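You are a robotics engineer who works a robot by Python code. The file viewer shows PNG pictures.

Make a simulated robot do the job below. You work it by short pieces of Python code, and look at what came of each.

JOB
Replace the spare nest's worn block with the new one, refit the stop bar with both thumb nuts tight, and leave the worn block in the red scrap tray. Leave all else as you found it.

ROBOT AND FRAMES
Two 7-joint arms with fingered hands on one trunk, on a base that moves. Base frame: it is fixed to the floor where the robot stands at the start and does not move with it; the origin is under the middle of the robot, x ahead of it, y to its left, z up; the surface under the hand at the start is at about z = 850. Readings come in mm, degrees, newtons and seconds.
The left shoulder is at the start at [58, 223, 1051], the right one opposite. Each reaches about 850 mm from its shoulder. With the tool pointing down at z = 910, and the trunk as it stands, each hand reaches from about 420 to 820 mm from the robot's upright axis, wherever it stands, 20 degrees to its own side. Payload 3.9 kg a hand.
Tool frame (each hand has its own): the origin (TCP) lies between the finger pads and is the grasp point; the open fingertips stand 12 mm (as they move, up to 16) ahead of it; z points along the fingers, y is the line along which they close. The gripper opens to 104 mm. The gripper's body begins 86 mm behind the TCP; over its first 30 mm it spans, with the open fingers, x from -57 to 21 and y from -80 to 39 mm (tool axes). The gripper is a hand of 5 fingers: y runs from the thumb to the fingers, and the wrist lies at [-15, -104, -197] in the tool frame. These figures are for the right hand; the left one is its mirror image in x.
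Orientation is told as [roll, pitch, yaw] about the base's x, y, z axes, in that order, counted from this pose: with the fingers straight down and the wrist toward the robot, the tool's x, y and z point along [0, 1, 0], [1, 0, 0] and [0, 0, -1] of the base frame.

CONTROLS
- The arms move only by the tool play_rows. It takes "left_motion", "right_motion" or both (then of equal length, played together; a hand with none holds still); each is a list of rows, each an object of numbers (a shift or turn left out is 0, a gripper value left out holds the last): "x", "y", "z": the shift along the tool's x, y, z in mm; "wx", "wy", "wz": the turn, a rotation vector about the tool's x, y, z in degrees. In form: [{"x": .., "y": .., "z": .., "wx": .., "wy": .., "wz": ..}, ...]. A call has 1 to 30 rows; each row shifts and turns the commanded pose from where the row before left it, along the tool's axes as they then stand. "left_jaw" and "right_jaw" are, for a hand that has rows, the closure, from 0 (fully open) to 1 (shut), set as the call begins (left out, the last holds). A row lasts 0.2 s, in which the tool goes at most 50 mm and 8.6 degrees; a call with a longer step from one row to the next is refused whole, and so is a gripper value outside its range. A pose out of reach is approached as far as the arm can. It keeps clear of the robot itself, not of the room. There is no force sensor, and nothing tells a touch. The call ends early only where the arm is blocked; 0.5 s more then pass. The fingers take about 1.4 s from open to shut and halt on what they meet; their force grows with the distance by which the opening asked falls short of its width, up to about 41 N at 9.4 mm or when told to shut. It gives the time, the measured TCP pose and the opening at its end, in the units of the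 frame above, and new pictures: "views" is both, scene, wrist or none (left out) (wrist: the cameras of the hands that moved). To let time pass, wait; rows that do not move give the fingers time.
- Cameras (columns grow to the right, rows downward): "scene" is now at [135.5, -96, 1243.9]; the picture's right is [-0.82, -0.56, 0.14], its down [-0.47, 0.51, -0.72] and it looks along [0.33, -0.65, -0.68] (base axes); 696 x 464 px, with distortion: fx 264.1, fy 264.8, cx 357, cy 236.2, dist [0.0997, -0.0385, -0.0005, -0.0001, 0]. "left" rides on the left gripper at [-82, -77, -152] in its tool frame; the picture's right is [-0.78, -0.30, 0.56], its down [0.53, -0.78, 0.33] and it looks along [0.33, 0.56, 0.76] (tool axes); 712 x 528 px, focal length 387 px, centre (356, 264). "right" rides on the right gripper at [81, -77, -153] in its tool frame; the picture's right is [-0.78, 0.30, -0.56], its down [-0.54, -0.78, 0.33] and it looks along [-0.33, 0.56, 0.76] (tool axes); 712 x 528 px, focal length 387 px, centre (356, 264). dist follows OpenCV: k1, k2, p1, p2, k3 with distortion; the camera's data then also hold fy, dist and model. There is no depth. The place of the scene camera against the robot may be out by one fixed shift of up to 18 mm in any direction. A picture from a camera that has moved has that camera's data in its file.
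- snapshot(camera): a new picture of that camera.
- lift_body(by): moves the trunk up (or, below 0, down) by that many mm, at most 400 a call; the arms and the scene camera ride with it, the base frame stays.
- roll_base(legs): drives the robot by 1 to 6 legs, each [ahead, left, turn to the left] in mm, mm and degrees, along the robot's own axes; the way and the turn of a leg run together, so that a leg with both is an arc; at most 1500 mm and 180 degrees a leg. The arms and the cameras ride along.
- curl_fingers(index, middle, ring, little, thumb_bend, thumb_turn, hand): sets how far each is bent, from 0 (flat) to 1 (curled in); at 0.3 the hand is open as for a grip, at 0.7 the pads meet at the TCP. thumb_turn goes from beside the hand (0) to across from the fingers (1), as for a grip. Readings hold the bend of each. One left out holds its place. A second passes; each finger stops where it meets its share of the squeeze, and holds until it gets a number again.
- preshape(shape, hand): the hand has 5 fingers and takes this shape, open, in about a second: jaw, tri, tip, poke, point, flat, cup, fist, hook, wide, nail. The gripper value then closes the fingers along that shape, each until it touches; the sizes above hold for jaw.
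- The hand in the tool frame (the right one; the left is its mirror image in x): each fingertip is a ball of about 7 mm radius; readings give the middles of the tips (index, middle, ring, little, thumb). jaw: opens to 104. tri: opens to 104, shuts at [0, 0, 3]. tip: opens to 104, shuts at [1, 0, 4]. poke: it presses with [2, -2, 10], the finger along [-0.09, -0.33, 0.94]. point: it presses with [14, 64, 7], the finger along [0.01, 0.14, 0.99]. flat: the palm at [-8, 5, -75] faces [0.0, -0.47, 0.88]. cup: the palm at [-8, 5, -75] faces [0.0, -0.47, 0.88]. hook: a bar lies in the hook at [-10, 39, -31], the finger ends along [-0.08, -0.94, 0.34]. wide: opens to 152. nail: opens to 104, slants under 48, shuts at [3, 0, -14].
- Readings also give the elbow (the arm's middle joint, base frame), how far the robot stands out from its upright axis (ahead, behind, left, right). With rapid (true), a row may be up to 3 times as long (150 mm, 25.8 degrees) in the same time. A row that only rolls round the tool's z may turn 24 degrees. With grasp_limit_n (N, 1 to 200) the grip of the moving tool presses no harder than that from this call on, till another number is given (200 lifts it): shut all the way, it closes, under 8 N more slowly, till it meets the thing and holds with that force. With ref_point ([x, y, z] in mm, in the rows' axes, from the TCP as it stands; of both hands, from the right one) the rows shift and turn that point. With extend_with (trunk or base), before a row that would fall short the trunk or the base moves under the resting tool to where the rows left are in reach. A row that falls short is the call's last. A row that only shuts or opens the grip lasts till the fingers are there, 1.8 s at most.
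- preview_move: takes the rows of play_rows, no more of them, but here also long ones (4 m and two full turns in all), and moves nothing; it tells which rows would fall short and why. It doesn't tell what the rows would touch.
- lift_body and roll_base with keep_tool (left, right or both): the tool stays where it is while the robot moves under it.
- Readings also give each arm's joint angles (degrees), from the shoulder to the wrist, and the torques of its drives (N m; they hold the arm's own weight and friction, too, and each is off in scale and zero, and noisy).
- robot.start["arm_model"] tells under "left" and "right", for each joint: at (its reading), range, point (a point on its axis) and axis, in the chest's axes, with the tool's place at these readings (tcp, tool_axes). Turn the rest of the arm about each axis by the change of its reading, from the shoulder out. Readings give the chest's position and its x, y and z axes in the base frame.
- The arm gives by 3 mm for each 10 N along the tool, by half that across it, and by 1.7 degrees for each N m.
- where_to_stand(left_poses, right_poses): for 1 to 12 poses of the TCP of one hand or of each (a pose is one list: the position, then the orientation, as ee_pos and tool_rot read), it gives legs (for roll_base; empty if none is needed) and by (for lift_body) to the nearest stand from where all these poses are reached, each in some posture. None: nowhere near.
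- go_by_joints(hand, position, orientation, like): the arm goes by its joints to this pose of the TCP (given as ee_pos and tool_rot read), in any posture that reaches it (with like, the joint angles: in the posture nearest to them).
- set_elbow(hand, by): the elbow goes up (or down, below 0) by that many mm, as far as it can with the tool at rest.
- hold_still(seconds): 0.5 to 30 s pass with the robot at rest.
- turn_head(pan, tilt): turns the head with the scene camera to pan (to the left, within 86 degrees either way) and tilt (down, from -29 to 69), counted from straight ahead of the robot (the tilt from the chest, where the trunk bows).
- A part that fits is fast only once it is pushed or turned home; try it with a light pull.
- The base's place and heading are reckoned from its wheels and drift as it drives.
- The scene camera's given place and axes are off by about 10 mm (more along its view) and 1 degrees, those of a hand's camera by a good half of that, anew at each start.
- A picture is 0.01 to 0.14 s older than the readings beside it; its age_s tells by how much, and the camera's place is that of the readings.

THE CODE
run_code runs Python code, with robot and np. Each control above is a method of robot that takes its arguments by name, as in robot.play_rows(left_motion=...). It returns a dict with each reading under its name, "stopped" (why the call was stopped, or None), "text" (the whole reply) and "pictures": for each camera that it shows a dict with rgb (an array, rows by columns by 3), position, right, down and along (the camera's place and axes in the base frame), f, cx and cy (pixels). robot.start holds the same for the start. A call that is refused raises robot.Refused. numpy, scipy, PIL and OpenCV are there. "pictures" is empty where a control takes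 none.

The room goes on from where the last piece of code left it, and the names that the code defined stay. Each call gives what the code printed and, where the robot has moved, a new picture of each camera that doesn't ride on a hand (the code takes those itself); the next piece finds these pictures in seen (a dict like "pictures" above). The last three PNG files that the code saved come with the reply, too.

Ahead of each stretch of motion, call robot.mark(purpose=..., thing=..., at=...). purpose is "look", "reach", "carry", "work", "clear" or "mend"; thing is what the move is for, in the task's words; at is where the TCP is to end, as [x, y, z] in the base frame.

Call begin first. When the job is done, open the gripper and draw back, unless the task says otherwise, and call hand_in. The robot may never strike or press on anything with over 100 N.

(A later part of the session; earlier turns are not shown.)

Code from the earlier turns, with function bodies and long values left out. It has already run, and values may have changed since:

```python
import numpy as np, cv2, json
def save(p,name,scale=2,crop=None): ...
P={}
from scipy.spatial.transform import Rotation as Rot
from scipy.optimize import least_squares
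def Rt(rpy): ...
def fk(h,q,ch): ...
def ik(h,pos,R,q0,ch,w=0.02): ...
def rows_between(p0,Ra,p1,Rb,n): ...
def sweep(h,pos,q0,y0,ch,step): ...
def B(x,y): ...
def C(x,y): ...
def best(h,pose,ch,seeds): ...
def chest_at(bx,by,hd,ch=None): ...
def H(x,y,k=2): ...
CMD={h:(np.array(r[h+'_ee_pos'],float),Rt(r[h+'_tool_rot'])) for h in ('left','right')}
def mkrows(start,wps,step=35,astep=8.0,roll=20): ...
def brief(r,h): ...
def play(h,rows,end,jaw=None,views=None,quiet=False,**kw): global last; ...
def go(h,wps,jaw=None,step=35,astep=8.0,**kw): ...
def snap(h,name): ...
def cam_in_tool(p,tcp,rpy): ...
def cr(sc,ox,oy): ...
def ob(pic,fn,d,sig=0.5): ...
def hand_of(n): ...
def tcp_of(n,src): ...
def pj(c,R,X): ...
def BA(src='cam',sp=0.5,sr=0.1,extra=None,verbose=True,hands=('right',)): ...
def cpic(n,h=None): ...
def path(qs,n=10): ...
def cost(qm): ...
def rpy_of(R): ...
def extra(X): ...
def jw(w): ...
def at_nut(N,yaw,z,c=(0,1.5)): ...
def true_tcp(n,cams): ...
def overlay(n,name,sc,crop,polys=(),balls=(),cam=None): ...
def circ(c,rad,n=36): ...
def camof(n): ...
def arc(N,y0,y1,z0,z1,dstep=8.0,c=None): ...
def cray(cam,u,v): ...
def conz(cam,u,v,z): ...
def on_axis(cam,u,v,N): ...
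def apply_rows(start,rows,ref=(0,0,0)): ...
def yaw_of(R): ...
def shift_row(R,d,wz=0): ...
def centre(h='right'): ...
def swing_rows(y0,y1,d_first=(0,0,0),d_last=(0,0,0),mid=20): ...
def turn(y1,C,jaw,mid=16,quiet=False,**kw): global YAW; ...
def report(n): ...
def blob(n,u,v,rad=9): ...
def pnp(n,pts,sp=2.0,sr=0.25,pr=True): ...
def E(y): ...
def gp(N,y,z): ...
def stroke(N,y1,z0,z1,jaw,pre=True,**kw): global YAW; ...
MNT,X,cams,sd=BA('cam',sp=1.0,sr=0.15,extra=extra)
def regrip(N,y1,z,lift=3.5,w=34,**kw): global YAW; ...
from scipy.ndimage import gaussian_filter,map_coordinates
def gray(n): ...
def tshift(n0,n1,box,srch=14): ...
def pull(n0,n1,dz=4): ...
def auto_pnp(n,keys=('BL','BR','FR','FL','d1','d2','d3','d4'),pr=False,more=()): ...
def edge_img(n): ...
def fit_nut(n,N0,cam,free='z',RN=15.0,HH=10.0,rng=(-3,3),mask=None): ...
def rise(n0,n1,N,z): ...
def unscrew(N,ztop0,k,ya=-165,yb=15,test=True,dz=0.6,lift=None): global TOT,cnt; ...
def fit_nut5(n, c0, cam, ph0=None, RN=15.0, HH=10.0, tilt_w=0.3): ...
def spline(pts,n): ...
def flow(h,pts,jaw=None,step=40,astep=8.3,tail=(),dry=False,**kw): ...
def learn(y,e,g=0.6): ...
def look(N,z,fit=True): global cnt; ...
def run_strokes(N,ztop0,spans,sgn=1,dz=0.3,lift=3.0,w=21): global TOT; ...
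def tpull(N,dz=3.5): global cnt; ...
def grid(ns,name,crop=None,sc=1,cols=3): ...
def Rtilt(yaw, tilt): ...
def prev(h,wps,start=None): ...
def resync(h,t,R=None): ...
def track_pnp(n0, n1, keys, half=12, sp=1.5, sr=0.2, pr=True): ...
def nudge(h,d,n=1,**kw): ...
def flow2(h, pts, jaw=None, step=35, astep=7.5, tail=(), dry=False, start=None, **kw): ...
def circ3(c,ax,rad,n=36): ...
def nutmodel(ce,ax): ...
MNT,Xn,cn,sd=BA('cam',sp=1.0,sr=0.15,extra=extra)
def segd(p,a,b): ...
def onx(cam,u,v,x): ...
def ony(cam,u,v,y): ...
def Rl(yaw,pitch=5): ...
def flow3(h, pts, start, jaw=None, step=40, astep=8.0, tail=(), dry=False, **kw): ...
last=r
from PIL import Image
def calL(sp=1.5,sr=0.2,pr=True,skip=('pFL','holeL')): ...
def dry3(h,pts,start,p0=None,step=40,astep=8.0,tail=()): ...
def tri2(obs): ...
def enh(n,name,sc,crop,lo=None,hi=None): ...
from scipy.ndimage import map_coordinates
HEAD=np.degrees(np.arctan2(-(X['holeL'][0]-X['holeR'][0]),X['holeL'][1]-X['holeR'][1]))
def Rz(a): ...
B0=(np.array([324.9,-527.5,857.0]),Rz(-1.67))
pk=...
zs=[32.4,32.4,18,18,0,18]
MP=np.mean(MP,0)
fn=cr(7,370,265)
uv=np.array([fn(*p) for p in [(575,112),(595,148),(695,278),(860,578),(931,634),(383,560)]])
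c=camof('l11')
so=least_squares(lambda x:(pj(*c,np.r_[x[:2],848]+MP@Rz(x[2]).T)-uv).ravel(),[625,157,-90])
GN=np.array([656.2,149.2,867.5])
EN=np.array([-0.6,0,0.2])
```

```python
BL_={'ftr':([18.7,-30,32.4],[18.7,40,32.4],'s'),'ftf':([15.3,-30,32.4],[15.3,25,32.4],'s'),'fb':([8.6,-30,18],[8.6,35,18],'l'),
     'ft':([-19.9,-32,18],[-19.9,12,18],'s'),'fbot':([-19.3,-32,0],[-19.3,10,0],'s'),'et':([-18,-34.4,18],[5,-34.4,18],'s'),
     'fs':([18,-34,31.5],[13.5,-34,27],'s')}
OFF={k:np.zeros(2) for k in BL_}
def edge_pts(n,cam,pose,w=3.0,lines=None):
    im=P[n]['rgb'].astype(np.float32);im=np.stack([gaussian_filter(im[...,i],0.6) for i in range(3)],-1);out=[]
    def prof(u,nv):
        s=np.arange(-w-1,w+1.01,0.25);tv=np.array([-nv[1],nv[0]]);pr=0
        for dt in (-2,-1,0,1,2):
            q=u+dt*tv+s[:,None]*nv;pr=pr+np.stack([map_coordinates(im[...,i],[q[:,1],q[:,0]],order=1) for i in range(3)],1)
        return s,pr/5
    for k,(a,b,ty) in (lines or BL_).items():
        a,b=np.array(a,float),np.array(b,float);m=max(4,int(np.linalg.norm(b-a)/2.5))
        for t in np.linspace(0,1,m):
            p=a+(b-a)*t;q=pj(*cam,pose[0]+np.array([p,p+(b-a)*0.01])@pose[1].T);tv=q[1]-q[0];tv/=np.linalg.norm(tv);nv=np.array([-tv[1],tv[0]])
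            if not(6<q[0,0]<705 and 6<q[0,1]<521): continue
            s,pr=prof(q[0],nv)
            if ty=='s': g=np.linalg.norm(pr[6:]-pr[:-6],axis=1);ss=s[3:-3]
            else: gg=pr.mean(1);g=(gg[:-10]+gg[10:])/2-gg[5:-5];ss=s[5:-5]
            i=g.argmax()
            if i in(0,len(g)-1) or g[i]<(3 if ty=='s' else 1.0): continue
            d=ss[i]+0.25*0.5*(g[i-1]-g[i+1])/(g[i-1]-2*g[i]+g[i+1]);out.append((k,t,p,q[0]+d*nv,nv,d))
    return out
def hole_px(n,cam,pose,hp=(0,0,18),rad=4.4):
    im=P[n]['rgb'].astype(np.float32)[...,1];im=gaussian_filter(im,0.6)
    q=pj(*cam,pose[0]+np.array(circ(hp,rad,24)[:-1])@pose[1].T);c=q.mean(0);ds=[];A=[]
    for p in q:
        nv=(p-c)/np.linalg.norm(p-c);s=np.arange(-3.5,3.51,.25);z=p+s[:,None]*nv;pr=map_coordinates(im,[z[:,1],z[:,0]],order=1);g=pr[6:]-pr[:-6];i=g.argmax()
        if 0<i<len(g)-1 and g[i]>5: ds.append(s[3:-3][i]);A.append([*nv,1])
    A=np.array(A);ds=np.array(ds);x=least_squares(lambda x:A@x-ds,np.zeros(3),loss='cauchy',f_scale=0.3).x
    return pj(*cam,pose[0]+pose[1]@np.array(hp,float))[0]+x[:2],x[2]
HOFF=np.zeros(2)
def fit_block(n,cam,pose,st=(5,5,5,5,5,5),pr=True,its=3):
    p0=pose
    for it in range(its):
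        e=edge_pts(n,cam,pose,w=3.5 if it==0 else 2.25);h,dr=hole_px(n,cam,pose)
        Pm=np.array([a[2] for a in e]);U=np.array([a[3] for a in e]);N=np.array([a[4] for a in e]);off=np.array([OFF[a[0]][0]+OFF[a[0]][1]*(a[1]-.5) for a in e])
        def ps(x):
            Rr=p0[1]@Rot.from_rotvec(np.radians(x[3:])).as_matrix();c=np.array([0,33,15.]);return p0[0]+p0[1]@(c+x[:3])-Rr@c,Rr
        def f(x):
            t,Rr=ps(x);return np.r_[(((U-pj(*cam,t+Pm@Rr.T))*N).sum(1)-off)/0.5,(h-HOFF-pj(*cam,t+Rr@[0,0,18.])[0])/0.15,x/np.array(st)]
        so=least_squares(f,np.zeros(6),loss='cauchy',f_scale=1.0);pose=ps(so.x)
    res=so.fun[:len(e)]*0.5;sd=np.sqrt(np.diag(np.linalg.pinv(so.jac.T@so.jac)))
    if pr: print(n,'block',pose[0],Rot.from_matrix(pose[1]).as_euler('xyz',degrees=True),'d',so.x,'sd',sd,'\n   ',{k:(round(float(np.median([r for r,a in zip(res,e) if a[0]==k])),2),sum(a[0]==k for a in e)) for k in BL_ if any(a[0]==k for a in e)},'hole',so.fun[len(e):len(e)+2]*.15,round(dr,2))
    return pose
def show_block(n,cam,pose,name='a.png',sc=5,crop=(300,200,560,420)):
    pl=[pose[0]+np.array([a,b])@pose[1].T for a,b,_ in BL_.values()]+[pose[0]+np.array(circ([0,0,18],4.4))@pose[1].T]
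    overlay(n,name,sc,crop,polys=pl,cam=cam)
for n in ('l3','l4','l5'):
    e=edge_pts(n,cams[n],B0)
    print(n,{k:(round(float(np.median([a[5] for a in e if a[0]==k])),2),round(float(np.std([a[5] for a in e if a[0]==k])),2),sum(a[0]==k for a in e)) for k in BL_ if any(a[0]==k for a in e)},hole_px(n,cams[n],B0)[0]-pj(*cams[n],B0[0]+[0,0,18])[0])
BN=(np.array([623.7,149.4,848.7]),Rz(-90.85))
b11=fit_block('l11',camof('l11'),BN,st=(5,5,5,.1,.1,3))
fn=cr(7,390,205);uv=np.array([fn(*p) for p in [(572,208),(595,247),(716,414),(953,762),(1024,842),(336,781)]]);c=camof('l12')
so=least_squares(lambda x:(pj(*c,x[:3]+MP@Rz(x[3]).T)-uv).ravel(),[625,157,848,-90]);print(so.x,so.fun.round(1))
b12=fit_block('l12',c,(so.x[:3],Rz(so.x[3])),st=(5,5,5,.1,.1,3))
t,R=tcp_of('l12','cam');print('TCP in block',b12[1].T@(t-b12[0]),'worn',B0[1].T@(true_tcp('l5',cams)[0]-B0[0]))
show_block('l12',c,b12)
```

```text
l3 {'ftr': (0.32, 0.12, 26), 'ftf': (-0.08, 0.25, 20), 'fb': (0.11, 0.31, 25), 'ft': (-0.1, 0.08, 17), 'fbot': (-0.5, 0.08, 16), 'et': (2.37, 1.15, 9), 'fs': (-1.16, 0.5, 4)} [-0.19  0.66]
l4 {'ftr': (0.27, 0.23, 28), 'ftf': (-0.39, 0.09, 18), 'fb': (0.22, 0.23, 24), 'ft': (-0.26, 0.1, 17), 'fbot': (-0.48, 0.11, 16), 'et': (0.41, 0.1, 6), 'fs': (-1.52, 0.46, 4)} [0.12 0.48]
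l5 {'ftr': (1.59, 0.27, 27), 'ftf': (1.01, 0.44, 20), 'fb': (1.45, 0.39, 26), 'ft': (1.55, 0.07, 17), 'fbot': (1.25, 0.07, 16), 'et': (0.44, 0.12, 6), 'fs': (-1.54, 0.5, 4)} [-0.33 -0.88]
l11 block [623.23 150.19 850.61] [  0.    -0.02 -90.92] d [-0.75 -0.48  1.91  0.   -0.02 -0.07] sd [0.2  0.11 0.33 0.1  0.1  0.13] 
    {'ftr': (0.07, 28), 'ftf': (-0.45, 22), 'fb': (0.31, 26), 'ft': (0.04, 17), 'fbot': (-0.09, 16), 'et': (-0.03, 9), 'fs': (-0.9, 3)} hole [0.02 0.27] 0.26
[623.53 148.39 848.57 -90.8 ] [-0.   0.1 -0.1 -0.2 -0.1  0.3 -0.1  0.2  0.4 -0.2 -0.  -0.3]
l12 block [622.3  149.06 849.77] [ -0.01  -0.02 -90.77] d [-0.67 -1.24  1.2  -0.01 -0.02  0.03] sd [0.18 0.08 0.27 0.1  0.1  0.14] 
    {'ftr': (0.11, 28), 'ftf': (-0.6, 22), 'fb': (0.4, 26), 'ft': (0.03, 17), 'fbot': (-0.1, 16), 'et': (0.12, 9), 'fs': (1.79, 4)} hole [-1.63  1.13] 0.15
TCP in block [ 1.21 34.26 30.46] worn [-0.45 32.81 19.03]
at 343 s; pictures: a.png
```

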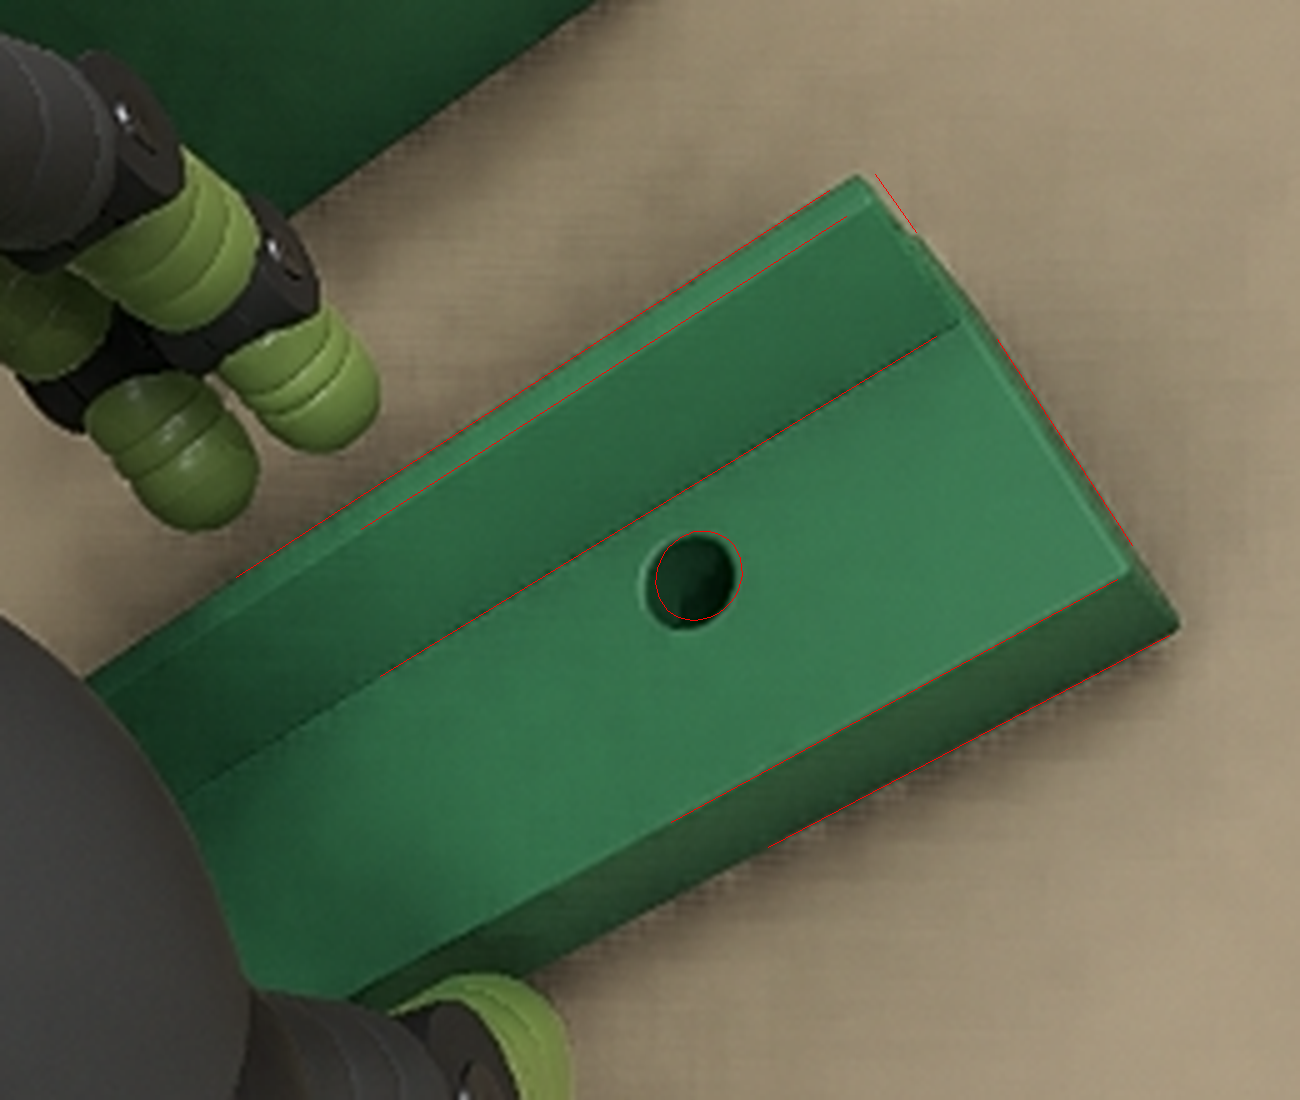

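```python
BL_.pop('et');BL_.pop('fs');BL_['eb']=([-17,-34.6,0],[8,-34.6,0],'s');OFF={k:np.zeros(2) for k in BL_}
ee=[a for n in ('l3','l4') for a in edge_pts(n,cams[n],B0)]
for k in BL_: OFF[k][0]=np.median([a[5] for a in ee if a[0]==k])
print(OFF)
for n in ('l3','l4','l5'): fit_block(n,cams[n],B0,st=(5,5,.2,.1,.1,3))
b12=fit_block('l12',camof('l12'),(so.x[:3],Rz(so.x[3])),st=(5,5,5,.1,.1,3))
t,R=tcp_of('l12','cam');rel=b12[1].T@(t-b12[0]);print(rel)
d=b12[1]@(np.array([-0.3,33,18.8])-rel);print(d)
if np.abs(d[:2]).max()<2.5 and -14<d[2]<-10:
    r=nudge('left',d,1)
    snap('left','l13');report('l13')
    b13=fit_block('l13',camof('l13'),b12,st=(5,5,5,.1,.1,3));t,R=tcp_of('l13','cam');print(b13[1].T@(t-b13[0]))
    show_block('l13',camof('l13'),b13)
```

```text
{'ftr': array([0.32, 0.  ]), 'ftf': array([-0.24,  0.  ]), 'fb': array([0.17, 0.  ]), 'ft': array([-0.18,  0.  ]), 'fbot': array([-0.48,  0.  ]), 'eb': array([-1.94,  0.  ])}
l3 block [ 324.84 -527.45  857.13] [-0.04  0.03 -1.63] d [-0.07  0.05  0.11 -0.04  0.03  0.04] sd [0.14 0.08 0.2  0.12 0.11 0.12] 
    {'ftr': (0.0, 26), 'ftf': (0.04, 20), 'fb': (-0.11, 25), 'ft': (0.03, 17), 'fbot': (-0.02, 16), 'eb': (0.11, 10)} hole [-0.07  0.54] 0.53
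l4 block [ 324.9  -527.14  856.98] [-0.   -0.03 -1.68] d [-0.01  0.36 -0.02 -0.   -0.03 -0.01] sd [0.12 0.1  0.14 0.1  0.1  0.12] 
    {'ftr': (0.03, 28), 'ftf': (-0.09, 18), 'fb': (0.15, 24), 'ft': (-0.01, 17), 'fbot': (0.04, 16), 'eb': (0.06, 10)} hole [0.74 0.22] 0.62
l5 block [ 325.68 -527.17  856.92] [ 0.01 -0.01 -1.54] d [ 0.7   0.35 -0.07  0.01 -0.01  0.13] sd [0.13 0.1  0.16 0.1  0.09 0.12] 
    {'ftr': (0.02, 28), 'ftf': (0.01, 20), 'fb': (0.01, 26), 'ft': (0.02, 17), 'fbot': (0.1, 16), 'eb': (0.0, 10)} hole [0.51 0.28] 0.62
l12 block [622.57 148.53 848.86] [ -0.01  -0.08 -90.84] d [-0.11 -0.96  0.29 -0.01 -0.08 -0.04] sd [0.16 0.08 0.23 0.1  0.17 0.12] 
    {'ftr': (0.04, 28), 'ftf': (-0.17, 22), 'fb': (0.23, 26), 'ft': (-0.04, 17), 'fbot': (0.01, 16), 'eb': (0.03, 10)} hole [-1.52  1.13] 0.19
[ 0.66 33.98 31.37]
[ -0.97   0.96 -12.57]
t 343.3 left pos [654.6 149.3 868.2] rot [  0.1  -5.  -90.9] w 55.3 | err [-1.23 -0.86  1.47] [-0.2  -0.1   0.01] stopped None
    q [  75.4   61.8  -96.6   21.8  145.9  -91.7 -115.3] elbow [ 401.7  152.7 1129.7]
  cam-cmd [-1.07 -0.05  0.93] rpy [  0.24  -4.95 -91.19] tips [[-8.2, 35.2, 3.9], [9.2, 35.3, 3.7], [0.0, -35.9, 2.3]]
l13 block [621.19 154.29 858.57] [ -0.05  -1.5  -90.85] d [-6.1  -1.46  9.69 -0.04 -1.42 -0.01] sd [0.19 0.08 0.28 0.12 0.24 0.15] 
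    {'ftr': (-1.3, 21), 'ftf': (0.23, 22), 'ft': (-0.04, 17), 'fbot': (0.05, 16), 'eb': (0.02, 10)} hole [5.98 2.31] -1.68
[ 3.93 33.62  9.02]
at 343 s; pictures: scene, a.png
```

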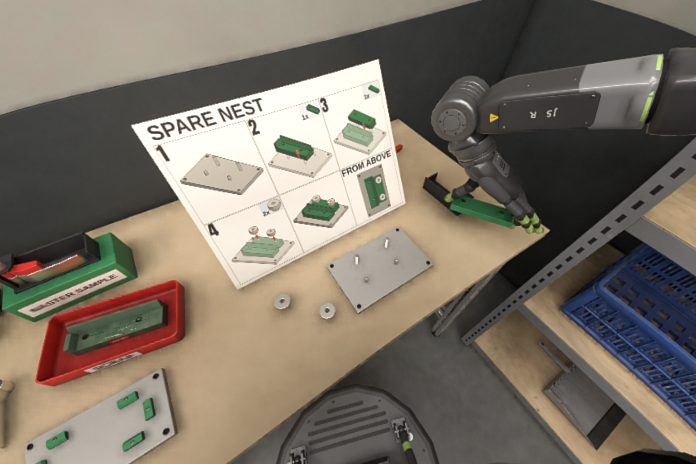

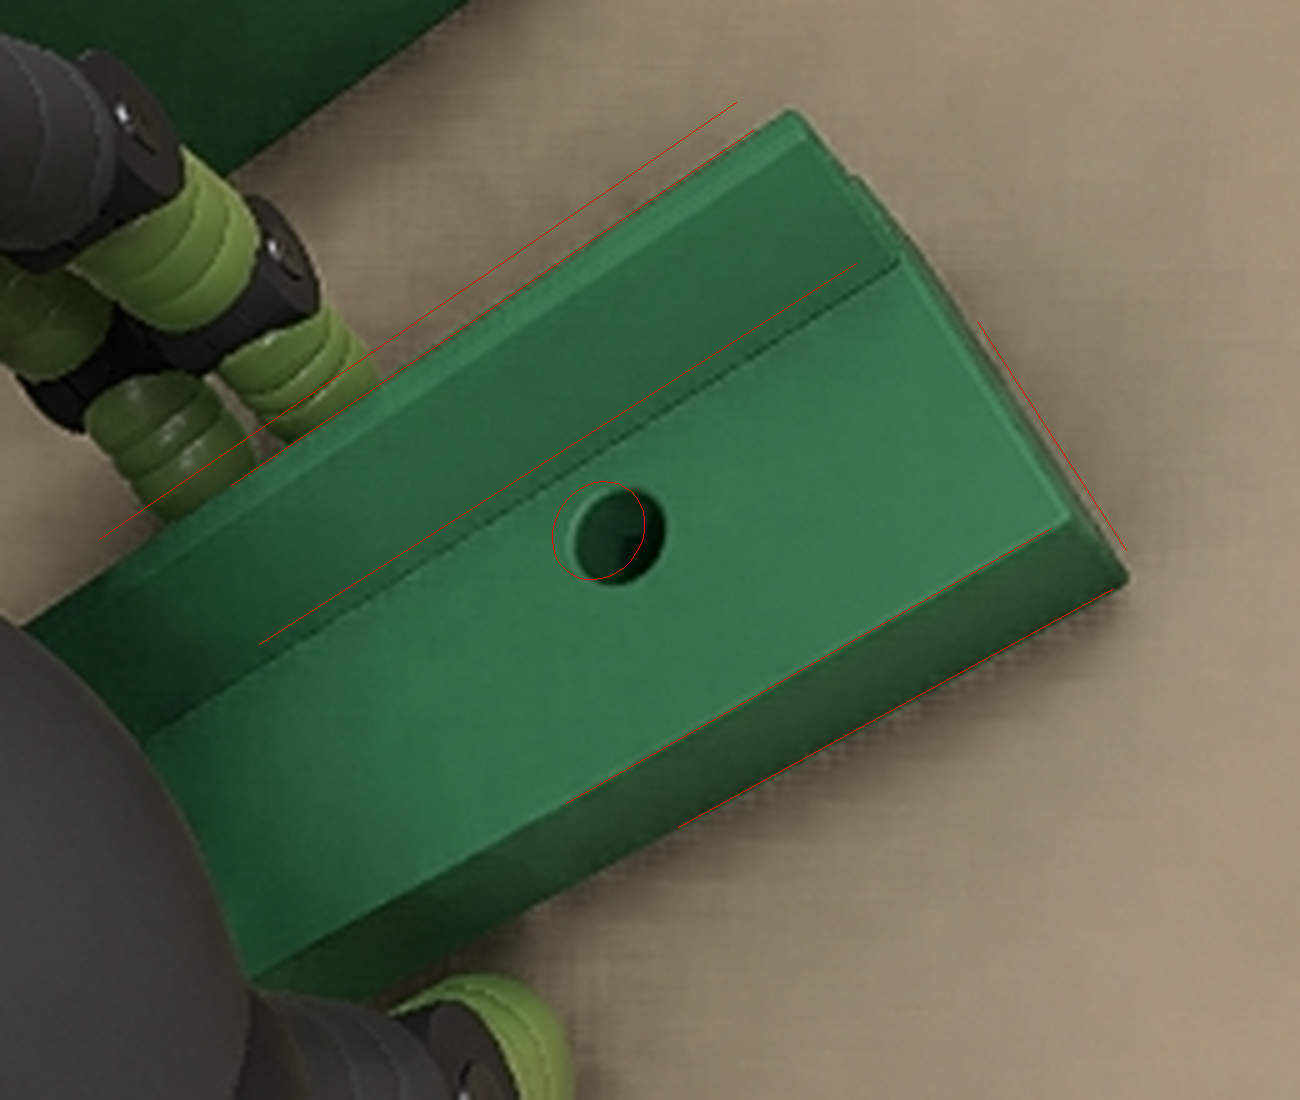

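```python
BL_.pop('eb',None)
def init_hole(n,cam,pose):
    u,v=pj(*cam,pose[0]+pose[1]@[0,0,18.])[0];h=np.array(blob(n,u,v,16))
    so=least_squares(lambda x:pj(*cam,pose[0]+pose[1]@[x[0],x[1],18.])[0]-h,[0,0]);return pose[0]+pose[1]@np.r_[so.x,0],pose[1]
def fb(n,cam,pose,st=(5,5,5,.1,.1,3),pr=True): return fit_block(n,cam,init_hole(n,cam,pose),st,pr)
for n in ('l11','l12','l13'):
    b=fb(n,camof(n),b12);t,R=tcp_of(n,'cam');print('  rel',b[1].T@(t-b[0]))
b13=b
show_block('l13',camof('l13'),b13)
```

```text
l11 block [623.65 149.55 849.41] [ -0.02  -0.11 -90.87] d [ 0.06 -0.13  0.55 -0.   -0.03 -0.02] sd [0.19 0.16 0.31 0.1  0.11 0.12] 
    {'ftr': (-0.04, 28), 'ftf': (-0.05, 22), 'fb': (0.18, 26), 'ft': (-0.04, 17), 'fbot': (-0.0, 16)} hole [0.04 0.28] 0.29
  rel [-9.38  7.57 70.8 ]
l12 block [623.5  148.5  848.87] [ -0.02  -0.12 -90.87] d [ 0.37  0.05  0.01 -0.   -0.04 -0.03] sd [0.16 0.11 0.22 0.1  0.11 0.12] 
    {'ftr': (0.06, 28), 'ftf': (-0.17, 22), 'fb': (0.22, 26), 'ft': (-0.01, 17), 'fbot': (-0.03, 16)} hole [0.03 0.42] 0.36
  rel [ 0.66 33.05 31.36]
l13 block [622.64 150.07 848.08] [ -0.03  -0.24 -90.97] d [ 0.86  0.23 -0.79 -0.01 -0.17 -0.13] sd [0.16 0.11 0.21 0.1  0.23 0.13] 
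    {'ftr': (0.02, 28), 'ftf': (-0.16, 22), 'fb': (0.3, 26), 'ft': (-0.03, 17), 'fbot': (-0.03, 16)} hole [0.03 0.43] 0.37
  rel [-0.5  32.11 19.59]
at 343 s; pictures: a.png
```

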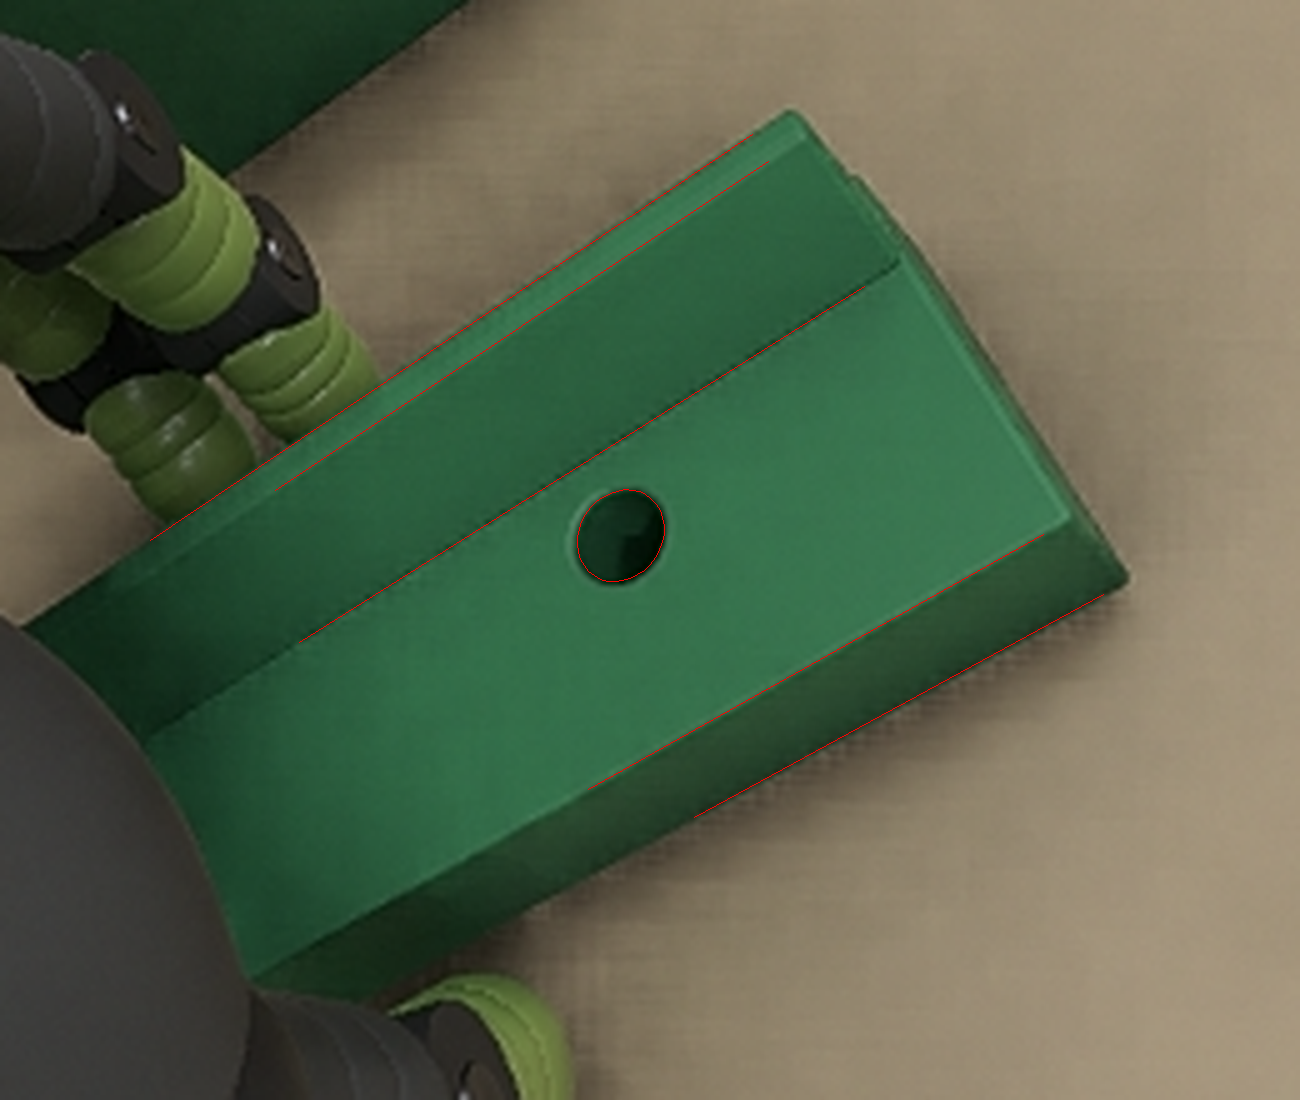

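```python
r=nudge('left',[0.3,0,-0.5],1,jaw=jw(29))
snap('left','l14');report('l14')
b14=fb('l14',camof('l14'),b13);t,R=tcp_of('l14','cam');print('  rel',b14[1].T@(t-b14[0]))
robot.mark(purpose='carry',thing='new block to the spare nest',at=[325.4,-494.6,876])
r=go('left',[(CMD['left'][0]+[0,0,10],CMD['left'][1],1),(CMD['left'][0]+[-3,0,32],CMD['left'][1],1)])
snap('left','l15');report('l15')
def carry_pose(b,n0,n1,cs0=None,cs1=None):
    c0=cs0 or camof(n0);c1=cs1 or camof(n1);Rr=c1[1]@c0[1].T;return c1[0]+Rr@(b[0]-c0[0]),Rr@b[1]
b15=fb('l15',camof('l15'),carry_pose(b14,'l14','l15'),st=(3,3,2,3,3,3));t,R=tcp_of('l15','cam');print('  rel',b15[1].T@(t-b15[0]))
show_block('l15',camof('l15'),b15)
```

```text
t 344.6 left pos [656.1 148.6 867.3] rot [  0.2  -5.  -91. ] w 34.8 | err [-0.03 -1.56  1.07] [-0.2  -0.2  -0.08] stopped None
    q [  75.1   61.6  -96.4   21.5  146.1  -91.7 -115.5] elbow [ 402.2  151.4 1128.1]
  cam-cmd [ 0.32 -0.66 -0.34] rpy [  0.27  -5.07 -91.05] tips [[-7.9, 28.6, 3.3], [8.5, 30.9, 5.4], [1.8, -25.5, 3.3]]
l14 block [624.56 151.92 848.3 ] [ -0.05   0.98 -92.91] d [ 1.21 -0.07  0.21 -0.01  1.22 -1.94] sd [0.16 0.1  0.2  0.1  0.24 0.13] 
    {'ftr': (0.06, 28), 'ftf': (-0.17, 22), 'fb': (0.24, 26), 'ft': (0.1, 17), 'fbot': (-0.16, 16)} hole [0.03 0.36] 0.49
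  rel [ 0.5  31.96 17.62]
t 345.5 left pos [651.7 149.3 897.2] rot [  0.2  -4.8 -91. ] w 36.4 | err [-1.43 -0.86 -1.03] [-0.   -0.2  -0.08] stopped None
    q [  80.2   67.2  -96.1   31.3  142.2  -90.6 -110.2] elbow [ 385.9  177.2 1150.8]
  cam-cmd [-1.72  0.39  0.59] rpy [  0.26  -4.85 -91.06] tips [[-7.9, 28.6, 3.3], [9.1, 30.3, 4.8], [0.0, -27.0, 3.1]]
l15 block [619.01 152.36 881.29] [ -1.13   0.59 -90.83] d [-0.9  -0.03 -0.59 -1.1  -0.63  2.08] sd [0.34 0.11 0.49 0.64 0.23 0.43] 
    {'ftr': (0.04, 27), 'ftf': (-0.15, 22), 'fb': (0.19, 26), 'ft': (0.02, 17), 'fbot': (-0.1, 16)} hole [0.05 0.24] 0.38
  rel [ 1.17 32.06 18.18]
at 346 s; pictures: scene, a.png
```

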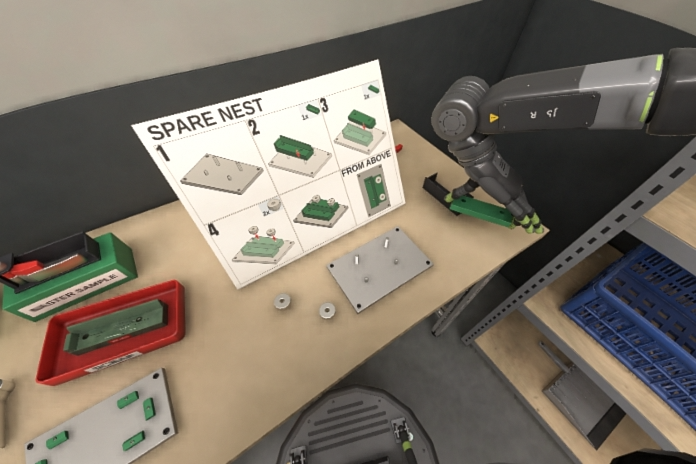

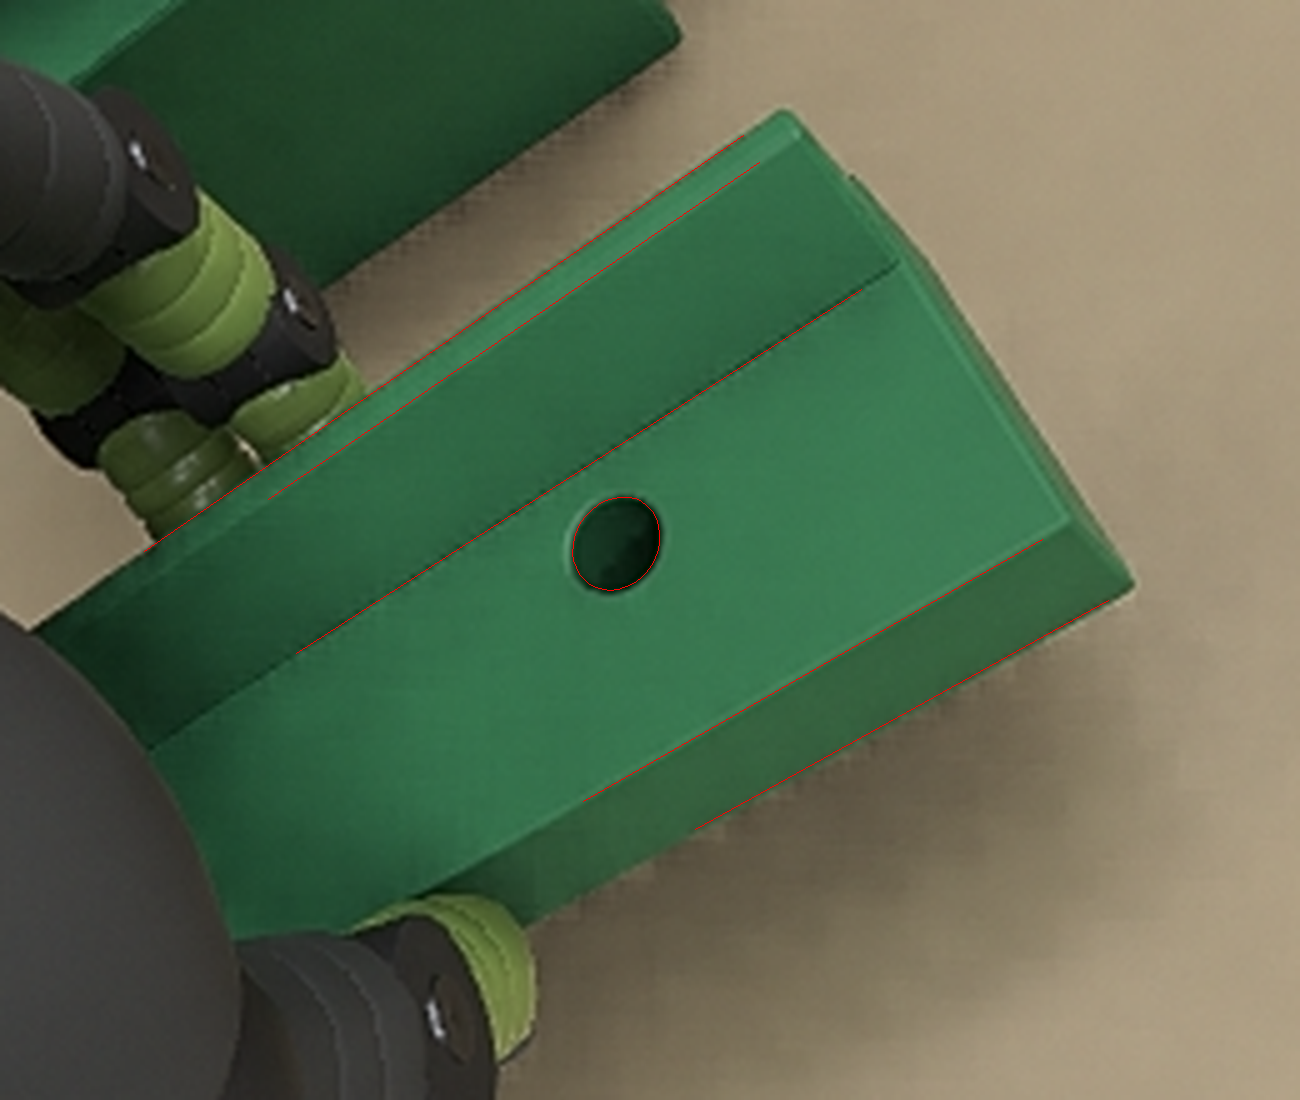

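```python
enh('l11','a.png',8,(410,0,540,130),0,130)
enh('l12','b.png',8,(420,0,550,80),0,130)
grid(['l7','l14','l15','l13'],'c.png',crop=(290,210,420,340),sc=5,cols=2)
for n in ('l6','l7','l14','l15'):
    print(n,P[n]['tips'][[0,1,4]].tolist())
print({k:v for k,v in last.items() if 'left' in k})
```

```text
l6 [[-9.3, 24.5, 4.5], [8.0, 24.6, 3.9], [-0.1, -24.4, 3.2]]
l7 [[-9.3, 24.5, 4.5], [8.8, 25.0, 3.7], [-0.3, -23.8, 3.2]]
l14 [[-7.9, 28.6, 3.3], [8.5, 30.9, 5.4], [1.8, -25.5, 3.3]]
l15 [[-7.9, 28.6, 3.3], [9.1, 30.3, 4.8], [0.0, -27.0, 3.1]]
{'left_ee_pos': [651.7, 149.3, 897.2], 'left_tool_rot': [0.2, -4.8, -91.0], 'left_width': 36.4, 'left_shape': 'tri', 'left_bend': [0.54, 0.52, 1.0, 1.0, 0.56, 1.0], 'left_fingertips': [[-7.9, 28.6, 3.3], [9.1, 30.3, 4.8], [25.5, -5.1, -65.1], [36.8, -5.1, -70.2], [0.0, -27.0, 3.1]], 'left_joint angles': [80.2, 67.2, -96.1, 31.3, 142.2, -90.6, -110.2], 'left_joint torques': [16.54, 2.02, 7.06, 1.61, 0.9, -0.59, 0.16], 'left_elbow': [385.9, 177.2, 1150.8], "left joints allow a turn about the tool's z of": [10.0, -250.0], 'trunk travel left (down, up)': [-297.0, 94.0]}
at 346 s; pictures: a.png, b.png, c.png
```

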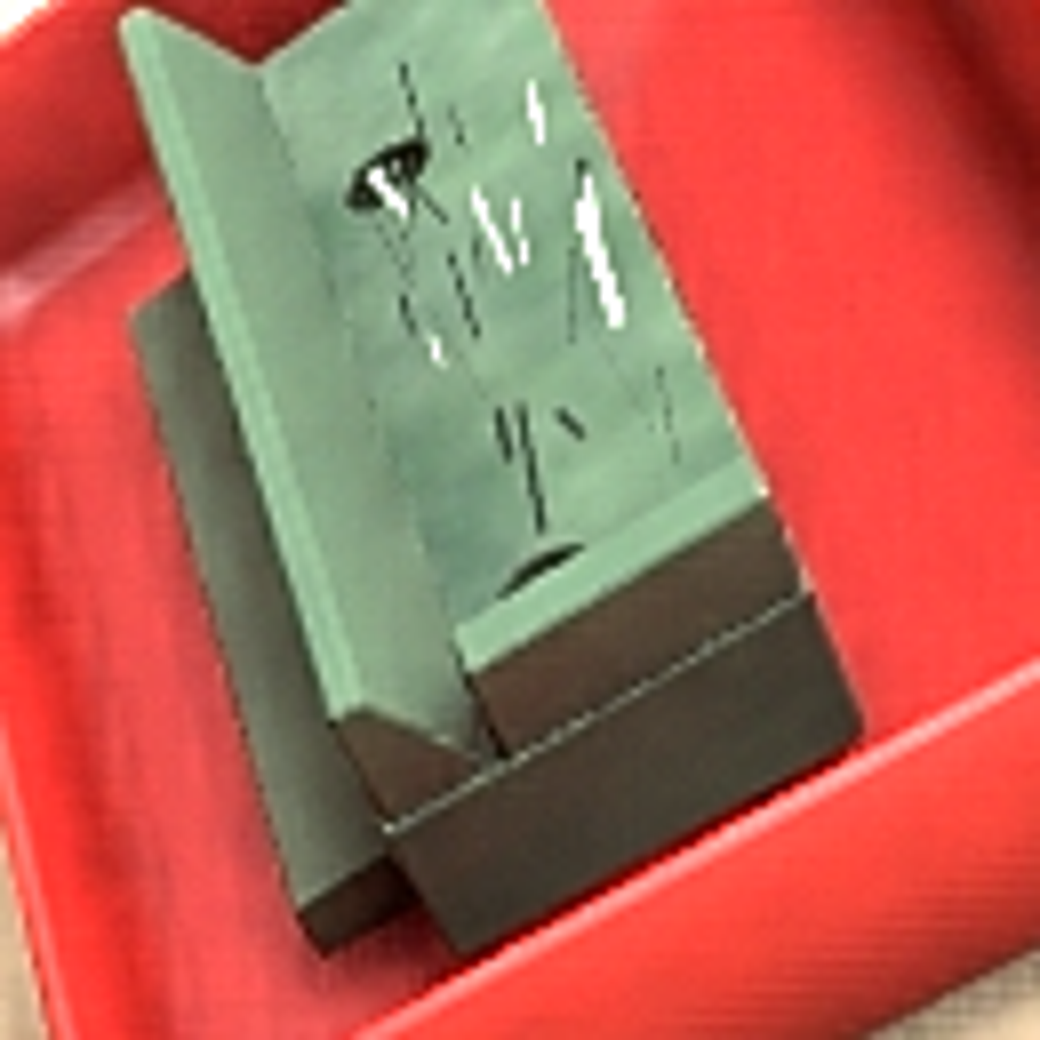

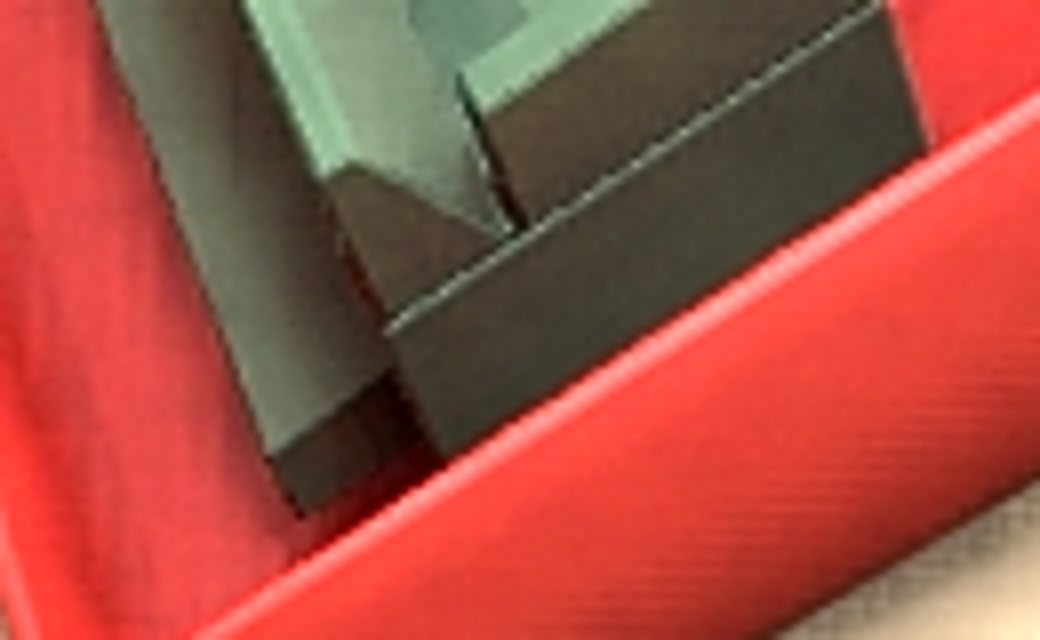

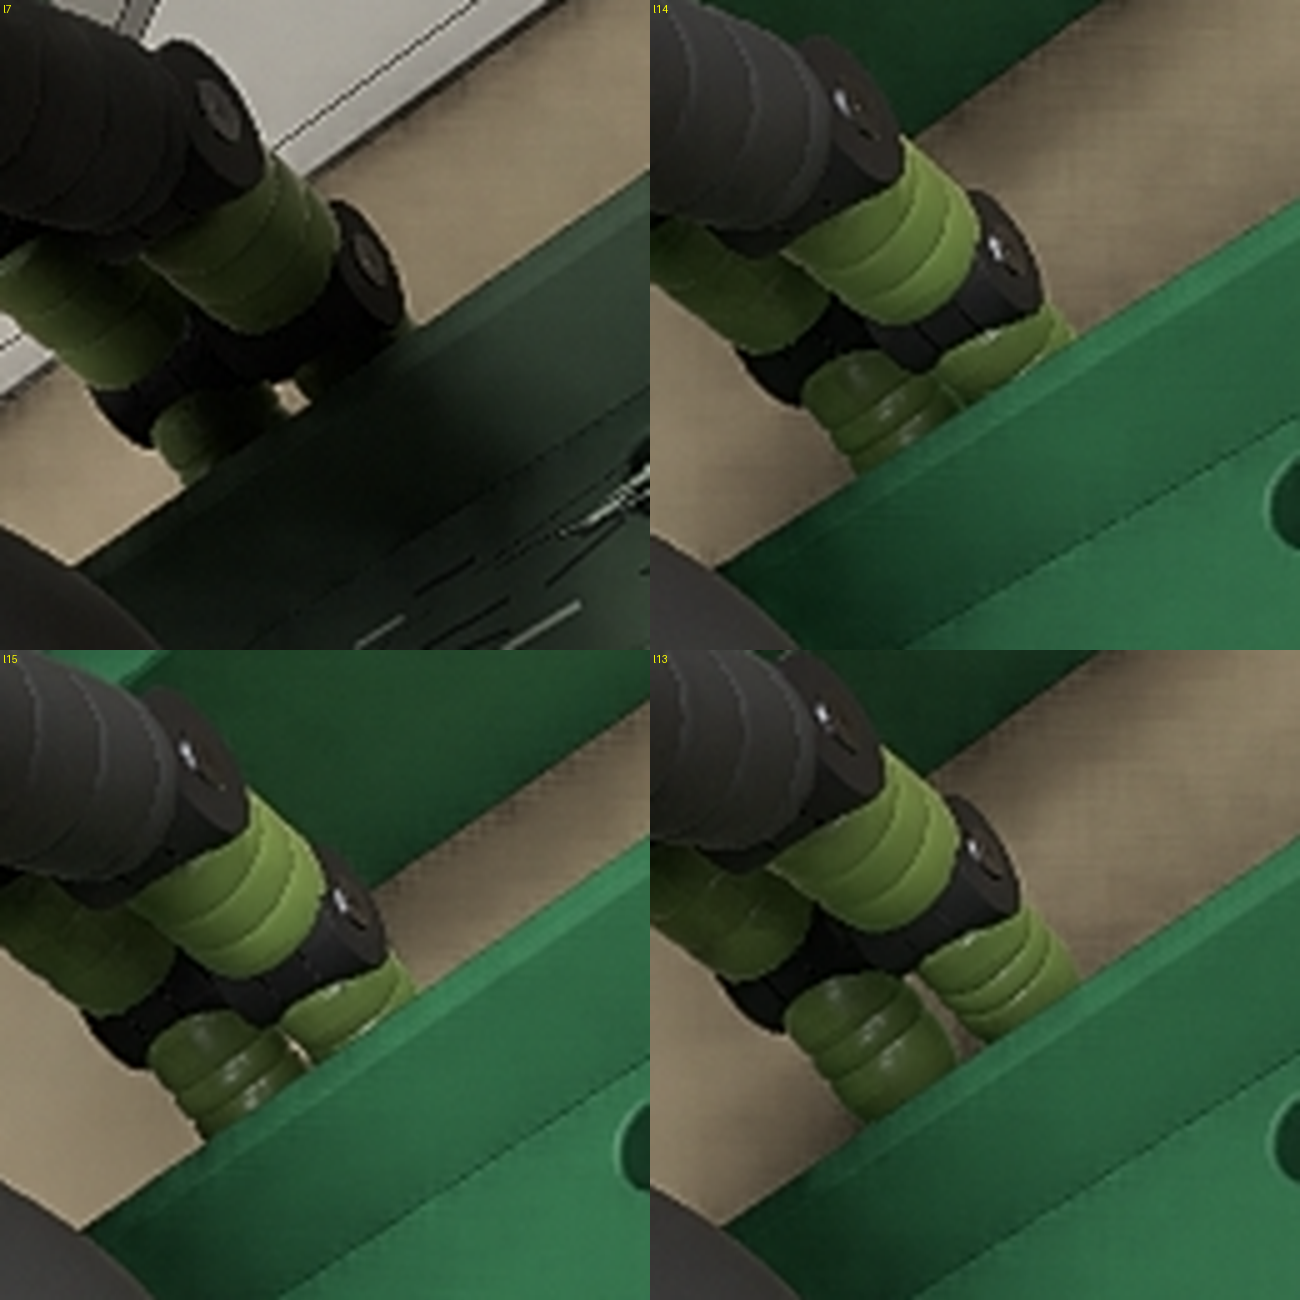

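```python
fn=cr(8,410,0);c=camof('l11')
M=np.array([(18.7,-34,32.4),(8.6,-33.7,18),(0,0,18),(18.7,93.3,32.4),(19.4,93.7,18),(-19.5,93.7,18),(-19.5,93.7,0)])
uv=np.array([fn(*p) for p in [(120,15),(258,68),(388,175),(335,720),(388,832),(812,592),(866,728),(295,908),(325,958),(390,852),(127,322)]])
def f(x):
    a,bl,br,z,z0=x[4:];Q=np.r_[M,[(a,bl,z),(a,bl,z0),(19.4,bl,z),(a,br,z)]]
    Rr=Rz(x[3]);return np.r_[(pj(*c,x[:3]+Q@Rr.T)-uv).ravel()[:18],(pj(*c,x[:3]+Q@Rr.T)-uv)[10],(z0-0.3)*1]
so=least_squares(f,[482,-88,851,-13,32,82,-20,8,0]);print(so.x,so.fun.round(1))
# with l2 (other side): tongue's far top edge
c2=cams['l2'];f5=cr(5,450,210)
for z in (6,7,8,9,10,11): print(z,[ (B0[1].T@(conz(c2,*f5(*p),857+z)-B0[0])).round(1).tolist() for p in ((177,628),(1092,168))])
for n,b in (('l14',b14),('l15',b15)):
    t,R=tcp_of(n,'cam');print(n,[(b[1].T@(t+R@q-b[0])).round(1).tolist() for q in P[n]['tips'][[0,1,4]]])
b7=fit_block('l7',cams['l7'],carry_pose(B0,'l5','l6',cams['l5'],cams['l7']),st=(3,3,2,3,3,3));t,R=true_tcp('l7',cams);print([(b7[1].T@(t+R@q-b7[0])).round(1).tolist() for q in P['l7']['tips'][[0,1,4]]])
```

```text
[486.15 -87.07 854.87 -13.6   31.68  83.4  -23.86   7.66   0.3 ] [-0.1  0.3  0.1  0.4  0.1  0.1 -0.6 -1.   0.1  0.  -0.2 -0.7  0.6  1.1 -0.2  0.  -0.1  0.1  0.4 -0.1 -0. ]
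6 [[32.1, 84.8, 6.0], [32.0, -25.2, 6.0]]
7 [[31.7, 84.7, 7.0], [31.6, -24.9, 7.0]]
8 [[31.3, 84.5, 8.0], [31.2, -24.6, 8.0]]
9 [[31.0, 84.3, 9.0], [30.9, -24.4, 9.0]]
10 [[30.6, 84.1, 10.0], [30.5, -24.1, 10.0]]
11 [[30.2, 83.9, 11.0], [30.1, -23.8, 11.0]]
l14 [[29.5, 25.0, 17.3], [31.5, 41.5, 15.6], [-24.6, 33.0, 11.7]]
l15 [[29.9, 24.1, 17.4], [31.8, 41.1, 16.5], [-25.4, 32.3, 12.5]]
l7 block [ 325.61 -526.45  901.13] [-0.73 -0.42 -1.46] d [ 1.25  0.33 -0.44 -0.7  -0.48  0.11] sd [0.33 0.17 0.49 0.63 0.24 0.41] 
    {'ftr': (-0.08, 26), 'ftf': (-0.02, 21), 'fb': (0.25, 25), 'ft': (0.04, 17), 'fbot': (-0.04, 14)} hole [1.04 0.04] 0.44
[[23.1, 23.1, 16.8], [23.6, 41.2, 17.9], [-25.1, 32.3, 14.4]]
at 346 s; pictures: none, as the robot has not moved
```

```python
ims=[]
for n in ('l13','l5','l7','l14','l15'):
    c=camof(n);t,R=tcp_of(n,'cam')
    overlay(n,'t.png',5,(290,210,420,340),balls=[(t+R@q,7) for q in P[n]['tips'][[0,1]]],cam=c);ims.append(Image.open('t.png').copy())
G=Image.new('RGB',(1950,1300))
for k,i in enumerate(ims): G.paste(i,(k%3*650,k//3*650))
G.save('a.png')
m=MNT['left']
def on_plane_x(u,v,x):
    c,w=cray(m,u,v);return c+w*(x-c[0])/w[0]
f5=cr(5,290,210)
for n,dip,pip in (('l13',(335,205),(180,75)),('l7',(372,265),(218,115)),('l14',(353,255),(208,112)),('l15',(350,260),(200,118))):
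    print(n,on_plane_x(*f5(*dip),-15.5),on_plane_x(*f5(*pip),-17))
snap('left','l16');print(P['l16']['tips'])
```

```text
l13 [-15.5   42.05  -8.18] [-17.    43.99 -34.98]
l7 [-15.5   35.49  -4.91] [-17.    41.5  -30.25]
l14 [-15.5   35.16  -8.63] [-17.    40.89 -32.05]
l15 [-15.5   33.97  -9.83] [-17.    39.03 -34.06]
[[ -7.9  28.6   3.3]
 [  9.1  30.3   4.8]
 [ 25.5  -5.1 -65.1]
 [ 36.8  -5.1 -70.2]
 [  0.  -27.    3.1]]
at 346 s; pictures: t.png, a.png
```

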